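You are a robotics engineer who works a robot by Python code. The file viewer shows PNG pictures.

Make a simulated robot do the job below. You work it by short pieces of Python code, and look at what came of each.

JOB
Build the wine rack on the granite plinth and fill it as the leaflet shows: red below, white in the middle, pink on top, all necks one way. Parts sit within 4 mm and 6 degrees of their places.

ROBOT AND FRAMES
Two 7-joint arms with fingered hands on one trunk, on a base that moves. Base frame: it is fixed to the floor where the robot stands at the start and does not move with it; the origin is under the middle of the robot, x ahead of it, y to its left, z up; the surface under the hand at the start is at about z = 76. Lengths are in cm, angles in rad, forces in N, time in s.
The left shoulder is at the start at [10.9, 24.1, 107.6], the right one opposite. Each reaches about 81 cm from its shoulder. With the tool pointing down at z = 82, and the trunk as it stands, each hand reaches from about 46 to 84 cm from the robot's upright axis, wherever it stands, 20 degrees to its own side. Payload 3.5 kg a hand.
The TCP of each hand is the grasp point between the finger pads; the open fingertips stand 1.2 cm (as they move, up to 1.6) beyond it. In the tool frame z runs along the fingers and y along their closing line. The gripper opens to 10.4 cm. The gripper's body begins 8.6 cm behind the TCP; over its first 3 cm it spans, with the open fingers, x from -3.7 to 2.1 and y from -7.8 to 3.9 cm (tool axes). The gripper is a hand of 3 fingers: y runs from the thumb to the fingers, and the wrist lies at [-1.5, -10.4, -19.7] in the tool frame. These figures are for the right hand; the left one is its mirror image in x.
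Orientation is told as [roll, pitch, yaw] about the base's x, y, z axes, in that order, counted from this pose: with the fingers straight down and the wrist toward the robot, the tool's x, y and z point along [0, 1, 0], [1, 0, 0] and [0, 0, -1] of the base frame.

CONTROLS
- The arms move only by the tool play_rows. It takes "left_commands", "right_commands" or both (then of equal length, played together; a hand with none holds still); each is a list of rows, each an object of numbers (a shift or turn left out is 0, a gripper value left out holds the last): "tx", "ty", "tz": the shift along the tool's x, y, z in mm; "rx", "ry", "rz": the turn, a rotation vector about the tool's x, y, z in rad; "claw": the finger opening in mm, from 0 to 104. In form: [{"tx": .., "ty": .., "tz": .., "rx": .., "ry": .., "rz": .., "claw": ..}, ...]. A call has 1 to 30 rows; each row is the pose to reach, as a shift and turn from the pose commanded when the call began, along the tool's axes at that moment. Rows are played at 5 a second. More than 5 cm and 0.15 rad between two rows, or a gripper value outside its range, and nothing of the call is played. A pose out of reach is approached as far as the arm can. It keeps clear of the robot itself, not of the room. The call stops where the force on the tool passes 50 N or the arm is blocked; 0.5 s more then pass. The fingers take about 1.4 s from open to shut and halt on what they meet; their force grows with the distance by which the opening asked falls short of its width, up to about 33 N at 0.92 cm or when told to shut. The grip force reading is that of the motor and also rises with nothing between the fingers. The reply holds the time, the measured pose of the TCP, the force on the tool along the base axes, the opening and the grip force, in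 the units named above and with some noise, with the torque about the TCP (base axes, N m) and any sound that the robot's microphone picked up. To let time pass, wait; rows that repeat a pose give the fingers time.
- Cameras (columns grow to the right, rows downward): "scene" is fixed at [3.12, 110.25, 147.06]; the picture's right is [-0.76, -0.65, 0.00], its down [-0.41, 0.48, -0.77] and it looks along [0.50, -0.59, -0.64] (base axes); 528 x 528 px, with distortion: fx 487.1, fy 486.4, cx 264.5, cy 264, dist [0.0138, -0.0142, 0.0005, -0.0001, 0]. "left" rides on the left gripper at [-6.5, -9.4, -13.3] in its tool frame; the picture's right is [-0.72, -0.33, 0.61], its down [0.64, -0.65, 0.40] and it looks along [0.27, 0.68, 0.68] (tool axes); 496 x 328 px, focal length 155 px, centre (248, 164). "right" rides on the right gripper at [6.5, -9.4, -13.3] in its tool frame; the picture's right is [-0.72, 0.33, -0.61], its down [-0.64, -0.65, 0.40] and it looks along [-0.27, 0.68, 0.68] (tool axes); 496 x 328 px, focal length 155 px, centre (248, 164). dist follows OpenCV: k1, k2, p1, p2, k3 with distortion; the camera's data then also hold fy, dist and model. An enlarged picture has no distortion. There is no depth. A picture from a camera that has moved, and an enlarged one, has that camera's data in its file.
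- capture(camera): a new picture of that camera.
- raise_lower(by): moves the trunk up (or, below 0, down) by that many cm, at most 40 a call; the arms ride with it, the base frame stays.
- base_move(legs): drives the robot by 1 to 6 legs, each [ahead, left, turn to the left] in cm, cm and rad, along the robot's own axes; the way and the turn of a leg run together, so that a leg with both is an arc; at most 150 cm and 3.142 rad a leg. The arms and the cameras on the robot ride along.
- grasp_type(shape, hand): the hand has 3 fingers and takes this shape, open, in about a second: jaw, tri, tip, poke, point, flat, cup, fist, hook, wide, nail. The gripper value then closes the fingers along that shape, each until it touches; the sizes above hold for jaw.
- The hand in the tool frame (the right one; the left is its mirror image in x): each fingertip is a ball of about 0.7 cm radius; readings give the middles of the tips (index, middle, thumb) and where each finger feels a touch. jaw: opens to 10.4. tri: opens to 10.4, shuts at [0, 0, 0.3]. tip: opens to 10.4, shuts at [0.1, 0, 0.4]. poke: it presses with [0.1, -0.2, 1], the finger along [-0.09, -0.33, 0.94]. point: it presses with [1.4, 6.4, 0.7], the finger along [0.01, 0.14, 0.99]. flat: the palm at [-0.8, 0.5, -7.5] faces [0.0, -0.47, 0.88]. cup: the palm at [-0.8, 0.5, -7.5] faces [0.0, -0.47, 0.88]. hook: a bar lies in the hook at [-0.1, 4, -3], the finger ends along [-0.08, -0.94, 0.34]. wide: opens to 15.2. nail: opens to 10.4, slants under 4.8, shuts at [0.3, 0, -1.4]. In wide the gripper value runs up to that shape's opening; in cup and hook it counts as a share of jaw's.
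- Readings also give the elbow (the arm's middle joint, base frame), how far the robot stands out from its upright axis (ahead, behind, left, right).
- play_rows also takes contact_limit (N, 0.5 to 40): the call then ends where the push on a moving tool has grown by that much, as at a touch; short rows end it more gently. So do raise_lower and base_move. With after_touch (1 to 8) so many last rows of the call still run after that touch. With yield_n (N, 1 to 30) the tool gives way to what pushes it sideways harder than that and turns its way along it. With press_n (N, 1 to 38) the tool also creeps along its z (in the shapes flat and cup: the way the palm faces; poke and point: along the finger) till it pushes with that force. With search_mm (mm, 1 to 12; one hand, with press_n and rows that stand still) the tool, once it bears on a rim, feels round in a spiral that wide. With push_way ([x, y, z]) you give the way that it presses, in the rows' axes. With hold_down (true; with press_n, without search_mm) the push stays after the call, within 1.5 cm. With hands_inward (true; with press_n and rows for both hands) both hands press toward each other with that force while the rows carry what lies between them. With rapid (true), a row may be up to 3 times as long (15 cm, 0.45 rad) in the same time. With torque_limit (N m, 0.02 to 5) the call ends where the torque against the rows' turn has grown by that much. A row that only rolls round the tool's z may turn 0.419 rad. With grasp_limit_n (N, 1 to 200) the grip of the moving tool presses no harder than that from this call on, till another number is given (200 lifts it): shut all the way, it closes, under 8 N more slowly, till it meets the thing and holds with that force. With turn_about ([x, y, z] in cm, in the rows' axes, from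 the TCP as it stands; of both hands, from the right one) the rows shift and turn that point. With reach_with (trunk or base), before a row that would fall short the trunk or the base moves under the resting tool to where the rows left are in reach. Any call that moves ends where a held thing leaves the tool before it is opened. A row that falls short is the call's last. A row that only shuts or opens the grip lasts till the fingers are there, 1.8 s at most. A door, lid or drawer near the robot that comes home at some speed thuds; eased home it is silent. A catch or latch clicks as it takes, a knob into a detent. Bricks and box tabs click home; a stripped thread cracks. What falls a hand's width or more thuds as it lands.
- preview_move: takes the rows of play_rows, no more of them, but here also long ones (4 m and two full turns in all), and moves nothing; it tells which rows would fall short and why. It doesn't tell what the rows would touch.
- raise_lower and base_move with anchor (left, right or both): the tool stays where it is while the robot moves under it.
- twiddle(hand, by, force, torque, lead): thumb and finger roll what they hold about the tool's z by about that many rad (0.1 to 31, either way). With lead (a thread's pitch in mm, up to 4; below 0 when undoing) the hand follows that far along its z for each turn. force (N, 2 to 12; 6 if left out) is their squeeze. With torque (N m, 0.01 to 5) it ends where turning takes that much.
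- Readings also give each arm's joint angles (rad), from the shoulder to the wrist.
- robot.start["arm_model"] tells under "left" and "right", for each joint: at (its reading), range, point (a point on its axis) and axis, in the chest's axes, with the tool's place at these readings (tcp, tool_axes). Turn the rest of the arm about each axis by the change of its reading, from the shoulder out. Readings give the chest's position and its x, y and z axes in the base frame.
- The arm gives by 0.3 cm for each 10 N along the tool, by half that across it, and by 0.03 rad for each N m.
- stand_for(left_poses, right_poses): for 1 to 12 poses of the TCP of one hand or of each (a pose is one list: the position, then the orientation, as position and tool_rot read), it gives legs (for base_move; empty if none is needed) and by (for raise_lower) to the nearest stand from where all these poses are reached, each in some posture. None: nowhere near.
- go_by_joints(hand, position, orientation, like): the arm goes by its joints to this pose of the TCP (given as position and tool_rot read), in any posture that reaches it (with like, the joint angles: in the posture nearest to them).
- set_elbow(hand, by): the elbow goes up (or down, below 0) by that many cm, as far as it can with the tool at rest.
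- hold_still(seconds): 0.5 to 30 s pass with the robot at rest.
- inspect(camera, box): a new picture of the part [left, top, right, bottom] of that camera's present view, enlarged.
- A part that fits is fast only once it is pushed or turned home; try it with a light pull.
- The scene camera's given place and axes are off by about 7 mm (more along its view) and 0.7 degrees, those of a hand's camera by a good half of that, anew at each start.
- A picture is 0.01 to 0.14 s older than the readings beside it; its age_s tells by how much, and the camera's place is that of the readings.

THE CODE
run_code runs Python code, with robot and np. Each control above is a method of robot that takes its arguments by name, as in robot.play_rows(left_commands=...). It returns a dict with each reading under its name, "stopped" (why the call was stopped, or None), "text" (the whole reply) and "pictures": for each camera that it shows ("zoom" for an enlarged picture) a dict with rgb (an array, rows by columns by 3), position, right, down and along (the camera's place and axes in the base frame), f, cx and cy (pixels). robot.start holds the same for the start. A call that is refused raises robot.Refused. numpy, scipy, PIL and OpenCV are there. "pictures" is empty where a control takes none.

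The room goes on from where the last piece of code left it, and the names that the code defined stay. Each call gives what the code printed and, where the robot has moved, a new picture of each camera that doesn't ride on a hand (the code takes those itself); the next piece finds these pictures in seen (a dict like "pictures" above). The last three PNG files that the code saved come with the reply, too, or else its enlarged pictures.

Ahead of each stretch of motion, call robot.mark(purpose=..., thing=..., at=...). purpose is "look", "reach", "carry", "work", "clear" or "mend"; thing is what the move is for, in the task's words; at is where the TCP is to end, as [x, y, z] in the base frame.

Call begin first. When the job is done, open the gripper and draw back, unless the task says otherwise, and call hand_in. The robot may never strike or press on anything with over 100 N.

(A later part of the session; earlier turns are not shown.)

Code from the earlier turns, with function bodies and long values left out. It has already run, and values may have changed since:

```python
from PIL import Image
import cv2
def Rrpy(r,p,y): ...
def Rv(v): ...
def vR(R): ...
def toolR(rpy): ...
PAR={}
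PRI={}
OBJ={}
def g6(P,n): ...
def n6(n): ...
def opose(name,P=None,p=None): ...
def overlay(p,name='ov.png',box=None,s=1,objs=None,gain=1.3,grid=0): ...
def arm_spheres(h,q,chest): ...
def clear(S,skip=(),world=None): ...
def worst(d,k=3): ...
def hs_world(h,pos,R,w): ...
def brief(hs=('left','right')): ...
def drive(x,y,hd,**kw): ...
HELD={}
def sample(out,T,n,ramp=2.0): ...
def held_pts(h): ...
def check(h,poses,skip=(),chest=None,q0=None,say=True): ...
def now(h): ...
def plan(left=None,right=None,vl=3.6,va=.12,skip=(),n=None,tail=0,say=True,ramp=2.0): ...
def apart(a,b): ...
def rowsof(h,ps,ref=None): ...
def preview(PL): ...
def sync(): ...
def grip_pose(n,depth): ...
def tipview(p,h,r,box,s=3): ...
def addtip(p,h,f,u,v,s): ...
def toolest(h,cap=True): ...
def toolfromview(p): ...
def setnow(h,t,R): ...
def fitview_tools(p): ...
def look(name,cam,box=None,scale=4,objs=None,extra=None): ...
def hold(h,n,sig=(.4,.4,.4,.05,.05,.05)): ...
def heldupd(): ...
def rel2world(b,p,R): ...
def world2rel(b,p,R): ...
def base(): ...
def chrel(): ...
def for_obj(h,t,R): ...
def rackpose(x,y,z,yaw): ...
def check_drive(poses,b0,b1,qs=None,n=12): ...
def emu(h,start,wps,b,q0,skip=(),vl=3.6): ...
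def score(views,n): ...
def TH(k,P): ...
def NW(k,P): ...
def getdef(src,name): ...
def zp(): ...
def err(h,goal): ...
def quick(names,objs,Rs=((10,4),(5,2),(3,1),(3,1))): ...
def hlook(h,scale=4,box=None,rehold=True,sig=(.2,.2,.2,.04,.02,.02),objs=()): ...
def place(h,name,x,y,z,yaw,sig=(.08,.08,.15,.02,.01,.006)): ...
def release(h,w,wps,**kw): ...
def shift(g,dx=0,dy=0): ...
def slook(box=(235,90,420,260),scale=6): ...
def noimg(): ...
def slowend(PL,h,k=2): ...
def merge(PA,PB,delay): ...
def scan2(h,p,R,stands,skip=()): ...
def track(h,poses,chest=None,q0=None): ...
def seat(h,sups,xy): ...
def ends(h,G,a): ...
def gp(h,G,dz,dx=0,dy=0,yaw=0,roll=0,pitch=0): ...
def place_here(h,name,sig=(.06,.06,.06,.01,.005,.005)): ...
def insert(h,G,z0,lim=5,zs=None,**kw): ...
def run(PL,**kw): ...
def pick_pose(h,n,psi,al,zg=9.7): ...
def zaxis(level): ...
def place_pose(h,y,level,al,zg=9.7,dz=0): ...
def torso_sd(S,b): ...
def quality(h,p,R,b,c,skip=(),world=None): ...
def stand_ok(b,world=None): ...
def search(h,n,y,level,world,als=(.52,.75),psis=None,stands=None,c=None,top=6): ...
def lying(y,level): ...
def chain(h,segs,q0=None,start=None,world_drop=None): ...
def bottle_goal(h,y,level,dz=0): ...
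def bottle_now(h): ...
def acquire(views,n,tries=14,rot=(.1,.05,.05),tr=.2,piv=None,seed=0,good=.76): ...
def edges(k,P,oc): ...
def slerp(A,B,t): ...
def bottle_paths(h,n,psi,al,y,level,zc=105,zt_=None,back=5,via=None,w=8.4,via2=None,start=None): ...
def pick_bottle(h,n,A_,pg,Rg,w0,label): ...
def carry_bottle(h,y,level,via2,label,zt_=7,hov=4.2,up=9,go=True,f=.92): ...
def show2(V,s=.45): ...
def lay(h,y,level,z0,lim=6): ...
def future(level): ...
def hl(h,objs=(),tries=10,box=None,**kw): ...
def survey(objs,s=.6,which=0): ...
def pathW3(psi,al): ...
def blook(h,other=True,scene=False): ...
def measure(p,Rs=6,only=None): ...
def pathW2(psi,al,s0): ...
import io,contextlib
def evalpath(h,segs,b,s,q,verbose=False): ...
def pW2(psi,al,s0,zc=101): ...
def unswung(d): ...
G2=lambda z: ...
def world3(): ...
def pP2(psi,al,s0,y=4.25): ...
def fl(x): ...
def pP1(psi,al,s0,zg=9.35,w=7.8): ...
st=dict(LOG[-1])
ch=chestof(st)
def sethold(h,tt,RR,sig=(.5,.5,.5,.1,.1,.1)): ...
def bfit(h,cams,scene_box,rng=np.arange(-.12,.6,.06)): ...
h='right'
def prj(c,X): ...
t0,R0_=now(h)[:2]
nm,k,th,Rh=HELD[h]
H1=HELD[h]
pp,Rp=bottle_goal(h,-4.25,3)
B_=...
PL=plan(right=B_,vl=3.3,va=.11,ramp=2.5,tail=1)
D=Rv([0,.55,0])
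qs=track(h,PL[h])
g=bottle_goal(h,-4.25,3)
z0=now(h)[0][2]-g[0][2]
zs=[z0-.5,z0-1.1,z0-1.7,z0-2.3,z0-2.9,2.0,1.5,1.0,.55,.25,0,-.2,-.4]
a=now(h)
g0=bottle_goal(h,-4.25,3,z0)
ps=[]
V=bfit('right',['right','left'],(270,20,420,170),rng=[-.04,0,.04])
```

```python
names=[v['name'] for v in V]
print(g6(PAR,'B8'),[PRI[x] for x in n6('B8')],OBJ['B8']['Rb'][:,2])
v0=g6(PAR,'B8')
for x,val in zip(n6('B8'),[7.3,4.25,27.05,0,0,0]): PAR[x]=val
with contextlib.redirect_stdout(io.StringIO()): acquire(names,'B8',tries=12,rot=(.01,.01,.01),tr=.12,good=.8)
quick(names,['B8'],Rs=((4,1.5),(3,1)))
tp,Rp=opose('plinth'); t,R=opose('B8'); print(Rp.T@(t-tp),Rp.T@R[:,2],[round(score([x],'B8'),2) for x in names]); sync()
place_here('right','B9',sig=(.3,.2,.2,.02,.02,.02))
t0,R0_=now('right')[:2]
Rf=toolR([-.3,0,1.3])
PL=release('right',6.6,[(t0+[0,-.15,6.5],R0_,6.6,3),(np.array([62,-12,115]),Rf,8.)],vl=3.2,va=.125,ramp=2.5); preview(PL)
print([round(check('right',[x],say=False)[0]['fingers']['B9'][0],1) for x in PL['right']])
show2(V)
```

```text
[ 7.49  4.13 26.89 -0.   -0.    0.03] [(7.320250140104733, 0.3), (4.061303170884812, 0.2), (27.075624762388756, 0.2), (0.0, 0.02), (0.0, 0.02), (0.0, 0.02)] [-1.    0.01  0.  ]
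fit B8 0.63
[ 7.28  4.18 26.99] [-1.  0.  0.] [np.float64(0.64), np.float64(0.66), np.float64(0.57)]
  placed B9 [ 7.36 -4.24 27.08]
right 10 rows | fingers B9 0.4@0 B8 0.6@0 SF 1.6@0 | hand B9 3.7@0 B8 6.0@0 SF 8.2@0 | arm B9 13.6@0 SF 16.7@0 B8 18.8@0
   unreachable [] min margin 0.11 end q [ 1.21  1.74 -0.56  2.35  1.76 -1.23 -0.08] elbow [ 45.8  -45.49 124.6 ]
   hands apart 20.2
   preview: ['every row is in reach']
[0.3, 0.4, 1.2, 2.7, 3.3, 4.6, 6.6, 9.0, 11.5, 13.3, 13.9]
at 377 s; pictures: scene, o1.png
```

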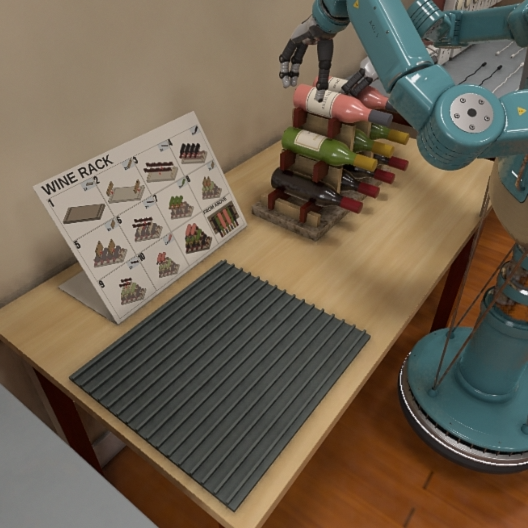

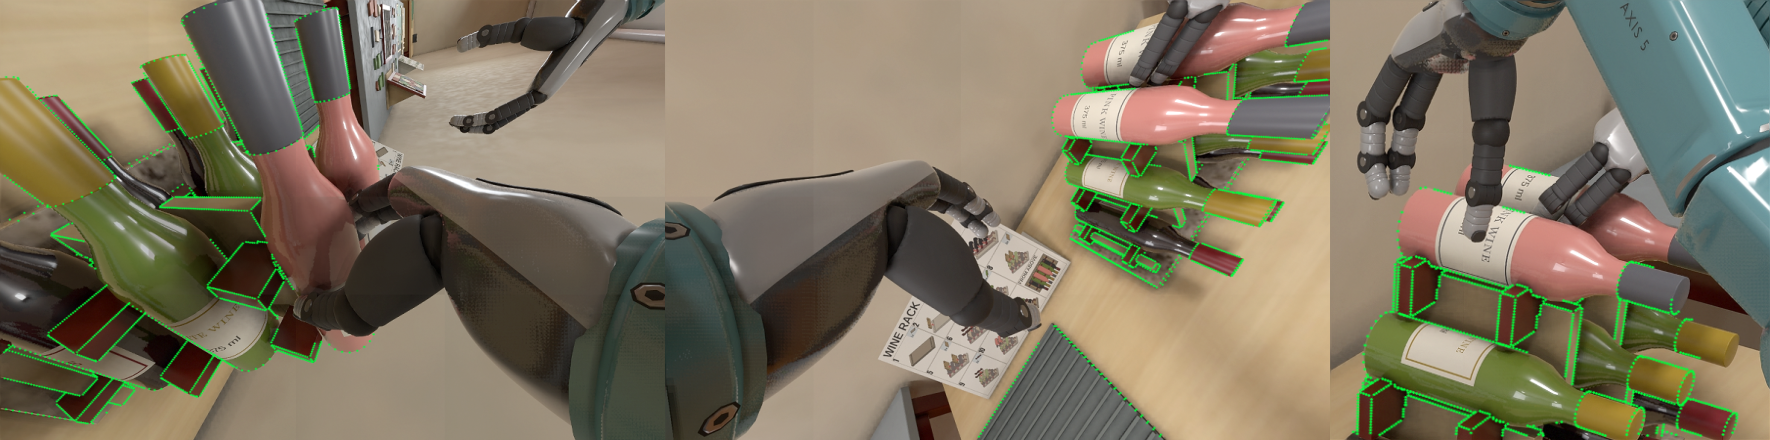

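```python
Rf=toolR([-.1,0,1.0]); pf=np.array([68,-13,116.])
PL=release('right',6.6,[(t0+[0,-.15,7],R0_,6.6,3),(pf,Rf,8.)],vl=3.2,va=.125,ramp=2.5); preview(PL)
cl=[round(check('right',[x],say=False)[0]['fingers']['B9'][0],1) for x in PL['right']]; print(cl); assert min(cl)>.2
robot.mark(purpose='clear',thing='pink wine bottle',at=pf.tolist())
run(PL); brief()
with contextlib.redirect_stdout(io.StringIO()):
    V=[hlook('left',box=(100,0,496,328),scale=4),hlook('right',box=(0,0,396,328),scale=4),slook((235,70,420,260))]
overlay(V[0],'o1.png',s=.6); overlay(V[1],'o2.png',s=.6); overlay(V[2],'o3.png',s=.8)
```

```text
right 11 rows | fingers B9 0.4@0 B8 0.6@0 SF 1.5@0 | hand B9 3.7@0 B8 6.0@0 SF 8.2@0 | arm B9 13.6@0 SF 16.6@0 B8 18.8@0
   unreachable [] min margin 0.16 end q [ 1.47  1.55 -0.79  2.07  1.67 -1.42  0.11] elbow [ 49.95 -42.88 122.24]
   hands apart 20.1
   preview: ['every row is in reach']
[0.3, 0.4, 1.1, 2.8, 3.7, 4.7, 6.4, 8.6, 11.1, 13.7, 15.4, 16.1]
t 380.7 stopped None base [12.09, -2.91, 0.587] chest [15.9, -0.43, 121.11] pitch 0.124
left [57.37, 34.82, 113.94] [0.105, -0.001, -0.291] F [0.7, 0.3, -0.4] M [-0.02, 0.03, -0.02] w 7.59 0.0 q [ 1.55  0.32 -0.87  1.43  1.16 -1.55  0.01] elb [24.58, 43.29, 118.35]
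right [67.71, -12.89, 116.13] [-0.103, 0.0, 0.997] F [0.0, -0.7, -0.3] M [-0.01, 0.01, -0.01] w 7.93 0.1 q [ 1.18  1.54 -0.49  2.08  1.66 -1.44  0.13] elb [50.45, -42.74, 121.89]
at 381 s; pictures: scene, o1.png, o2.png, o3.png
```

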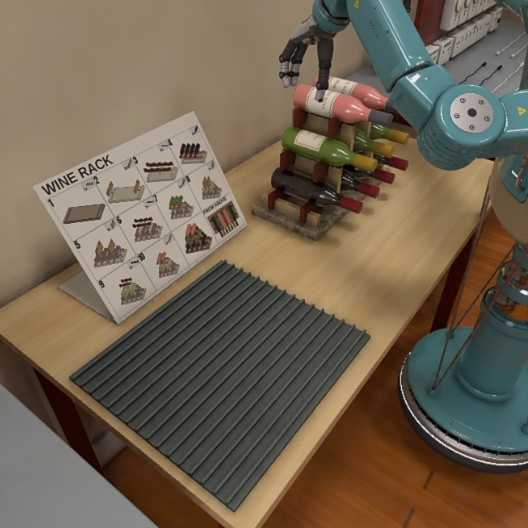

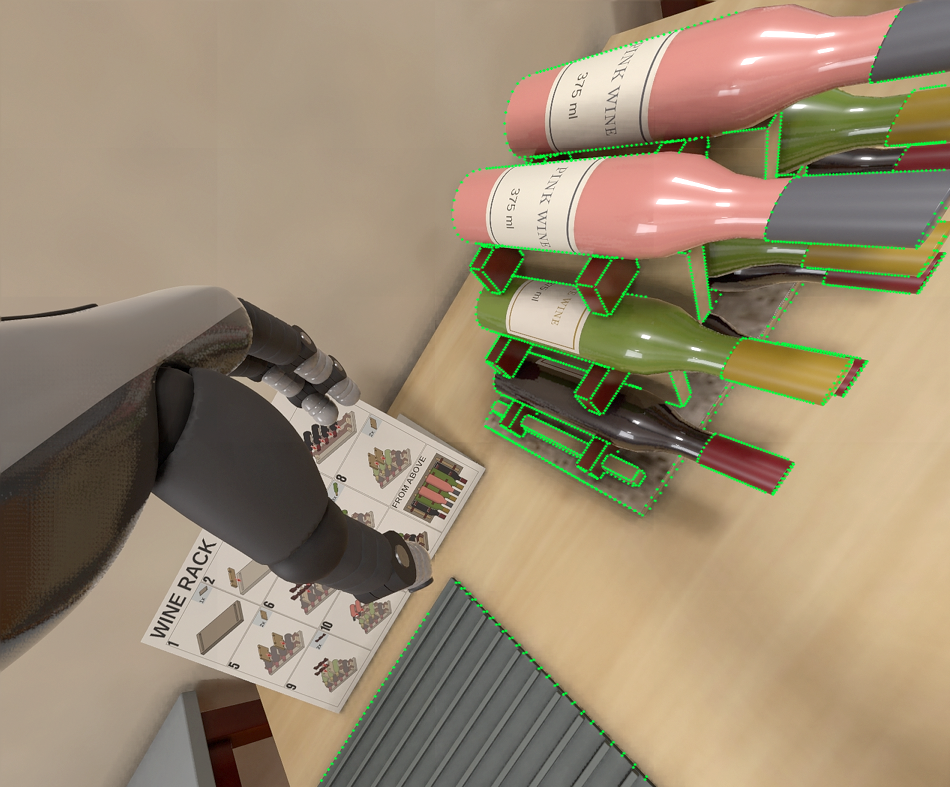

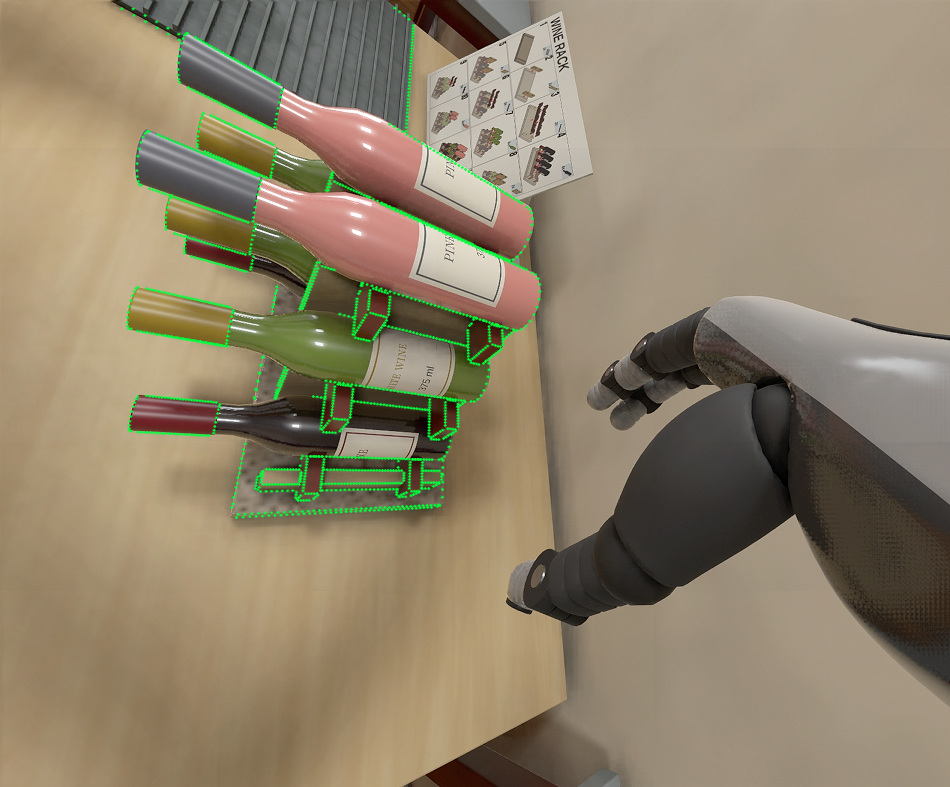

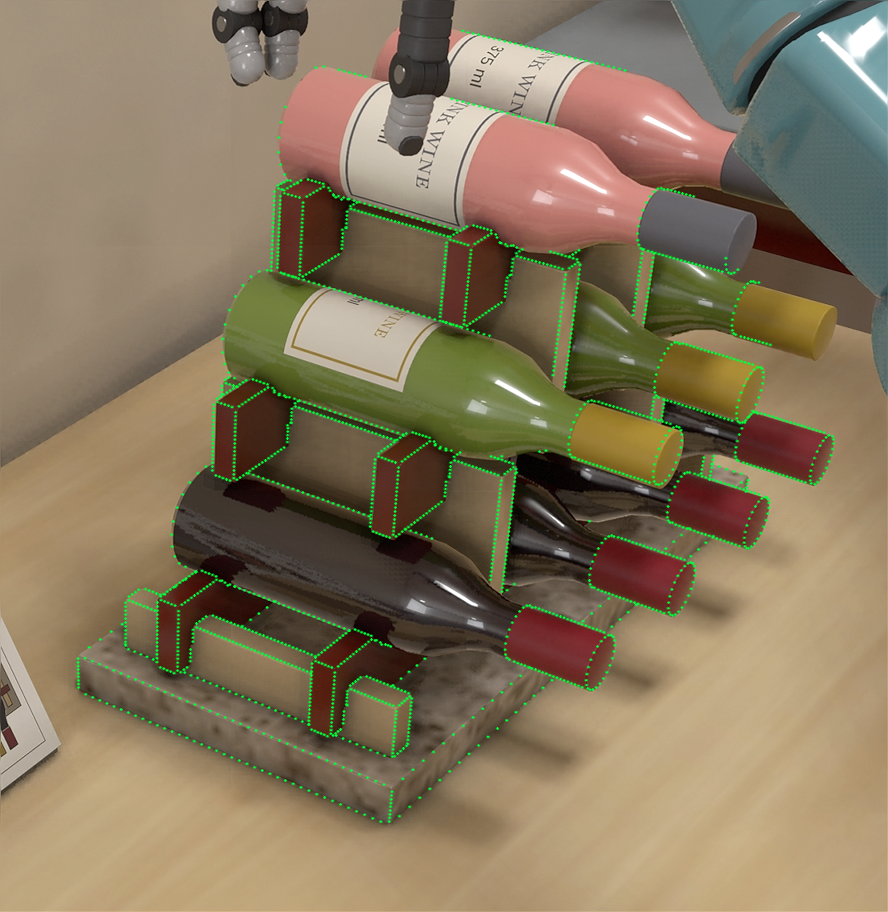

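```python
names=[v['name'] for v in V]
objs=['FL','FR','LB','LF','UL','UR','MB','MF','VL','VR','SB','SF']+['B%d'%i for i in range(1,10)]
with contextlib.redirect_stdout(io.StringIO()): quick(names,objs,Rs=((5,2),(4,1.5),(3,1),(3,1)))
tp,Rp=opose('plinth'); print('plinth',tp,PAR['plinth.5'])
for n_ in objs:
    t,R=opose(n_); q=Rp.T@(t-tp); Rr=Rp.T@R
    if OBJ[n_]['kind']=='B': ang=np.degrees(np.arccos(-Rr[0,2]))
    else:
        yw=np.round(np.arctan2(Rr[1,0],Rr[0,0])/(np.pi/2))*np.pi/2; ang=np.degrees(np.linalg.norm(vR(Rrpy(0,0,yw).T@Rr)))
    print(n_,q,'off %.1f deg'%ang,'score %.2f'%score(names,n_))
sync()
for hh_ in ('left','right'): print(hh_,worst(clear(np.r_[hs_world(hh_,*now(hh_)[:2],8)[0],arm_spheres(hh_,st[hh_+'_joint angles'],ch)])))
z=robot.inspect(camera='scene',box=[90,150,250,310])['pictures']['zoom']['rgb']
Image.fromarray(cv2.resize(z,None,fx=2,fy=2,interpolation=cv2.INTER_CUBIC)).save('o1.png')
```

```text
plinth [66.25 10.59 76.1 ] 0.06455994892697617
FL [-0.06 17.01  1.14] off 0.6 deg score 0.82
FR [  0.04 -17.     1.18] off 0.2 deg score 0.81
LB [4.77 0.02 2.98] off 0.2 deg score 0.76
LF [-4.81 -0.03  2.99] off 0.3 deg score 0.77
UL [-0.07  8.52  4.76] off 0.1 deg score 0.86
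UR [ 0.02 -8.4   4.78] off 0.7 deg score 0.84
MB [ 4.77  0.01 12.15] off 0.4 deg score 0.82
MF [-4.83 -0.05 12.22] off 0.5 deg score 0.75
VL [-0.05  4.27 13.95] off 0.3 deg score 0.83
VR [ 0.01 -4.25 13.97] off 0.3 deg score 0.79
SB [ 4.8   0.   21.37] off 0.4 deg score 0.81
SF [-4.81 -0.05 21.38] off 0.4 deg score 0.71
B1 [ 7.24 12.77  8.58] off 0.1 deg score 0.55
B2 [7.2  4.39 8.65] off 0.3 deg score 0.68
B3 [ 7.15 -4.14  8.62] off 0.3 deg score 0.59
B4 [  7.32 -12.56   8.71] off 0.5 deg score 0.63
B5 [ 7.27  8.47 17.77] off 0.2 deg score 0.65
B6 [ 7.13  0.09 17.81] off 0.4 deg score 0.69
B7 [ 7.13 -8.48 17.91] off 0.4 deg score 0.74
B8 [ 7.26  4.19 26.99] off 0.1 deg score 0.66
B9 [ 7.3  -4.25 27.07] off 0.1 deg score 0.68
left SF:17.5 B8:17.6 SB:18.8
right B9:16.2 SB:17.0 SF:18.0
at 381 s; pictures: o1.png
```

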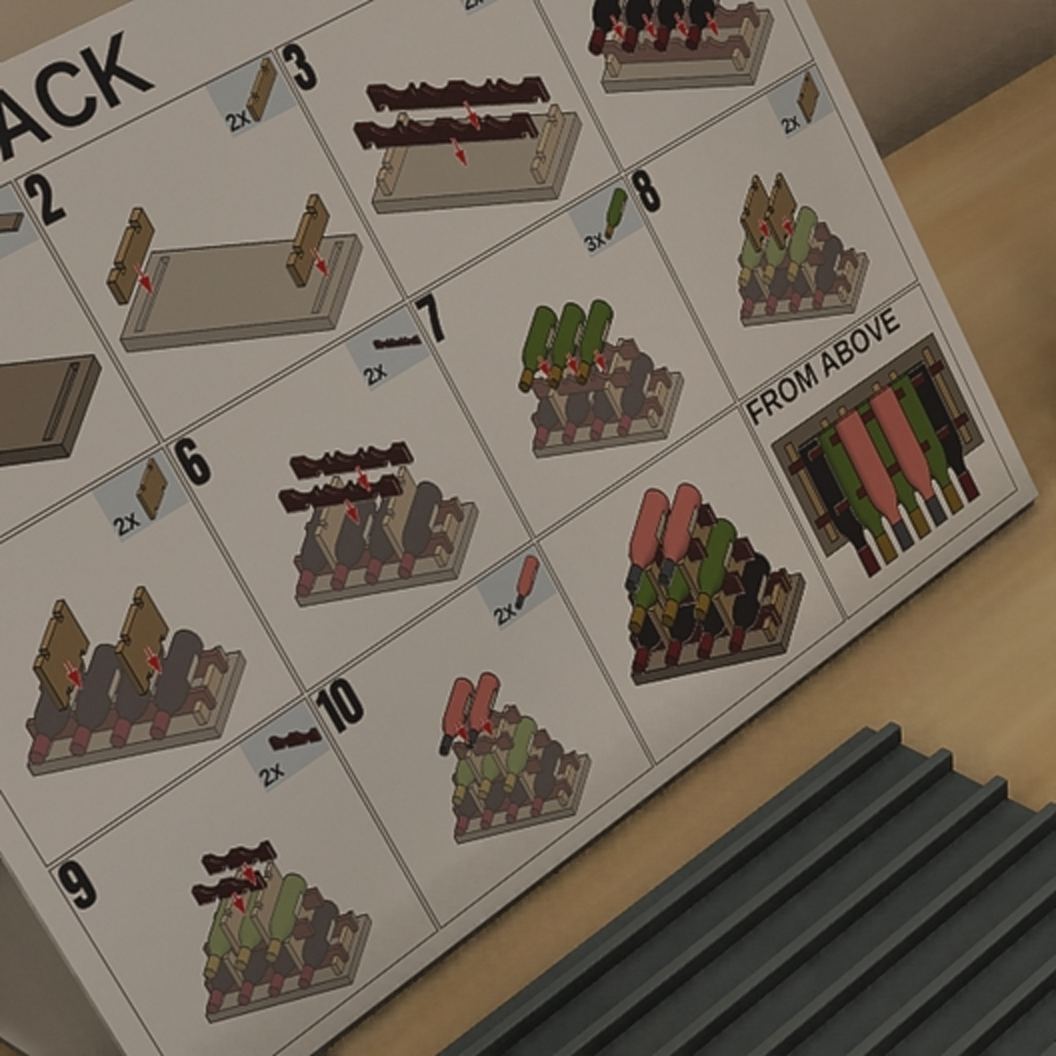

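Request:
hand_in()

```text
Handed in.
```

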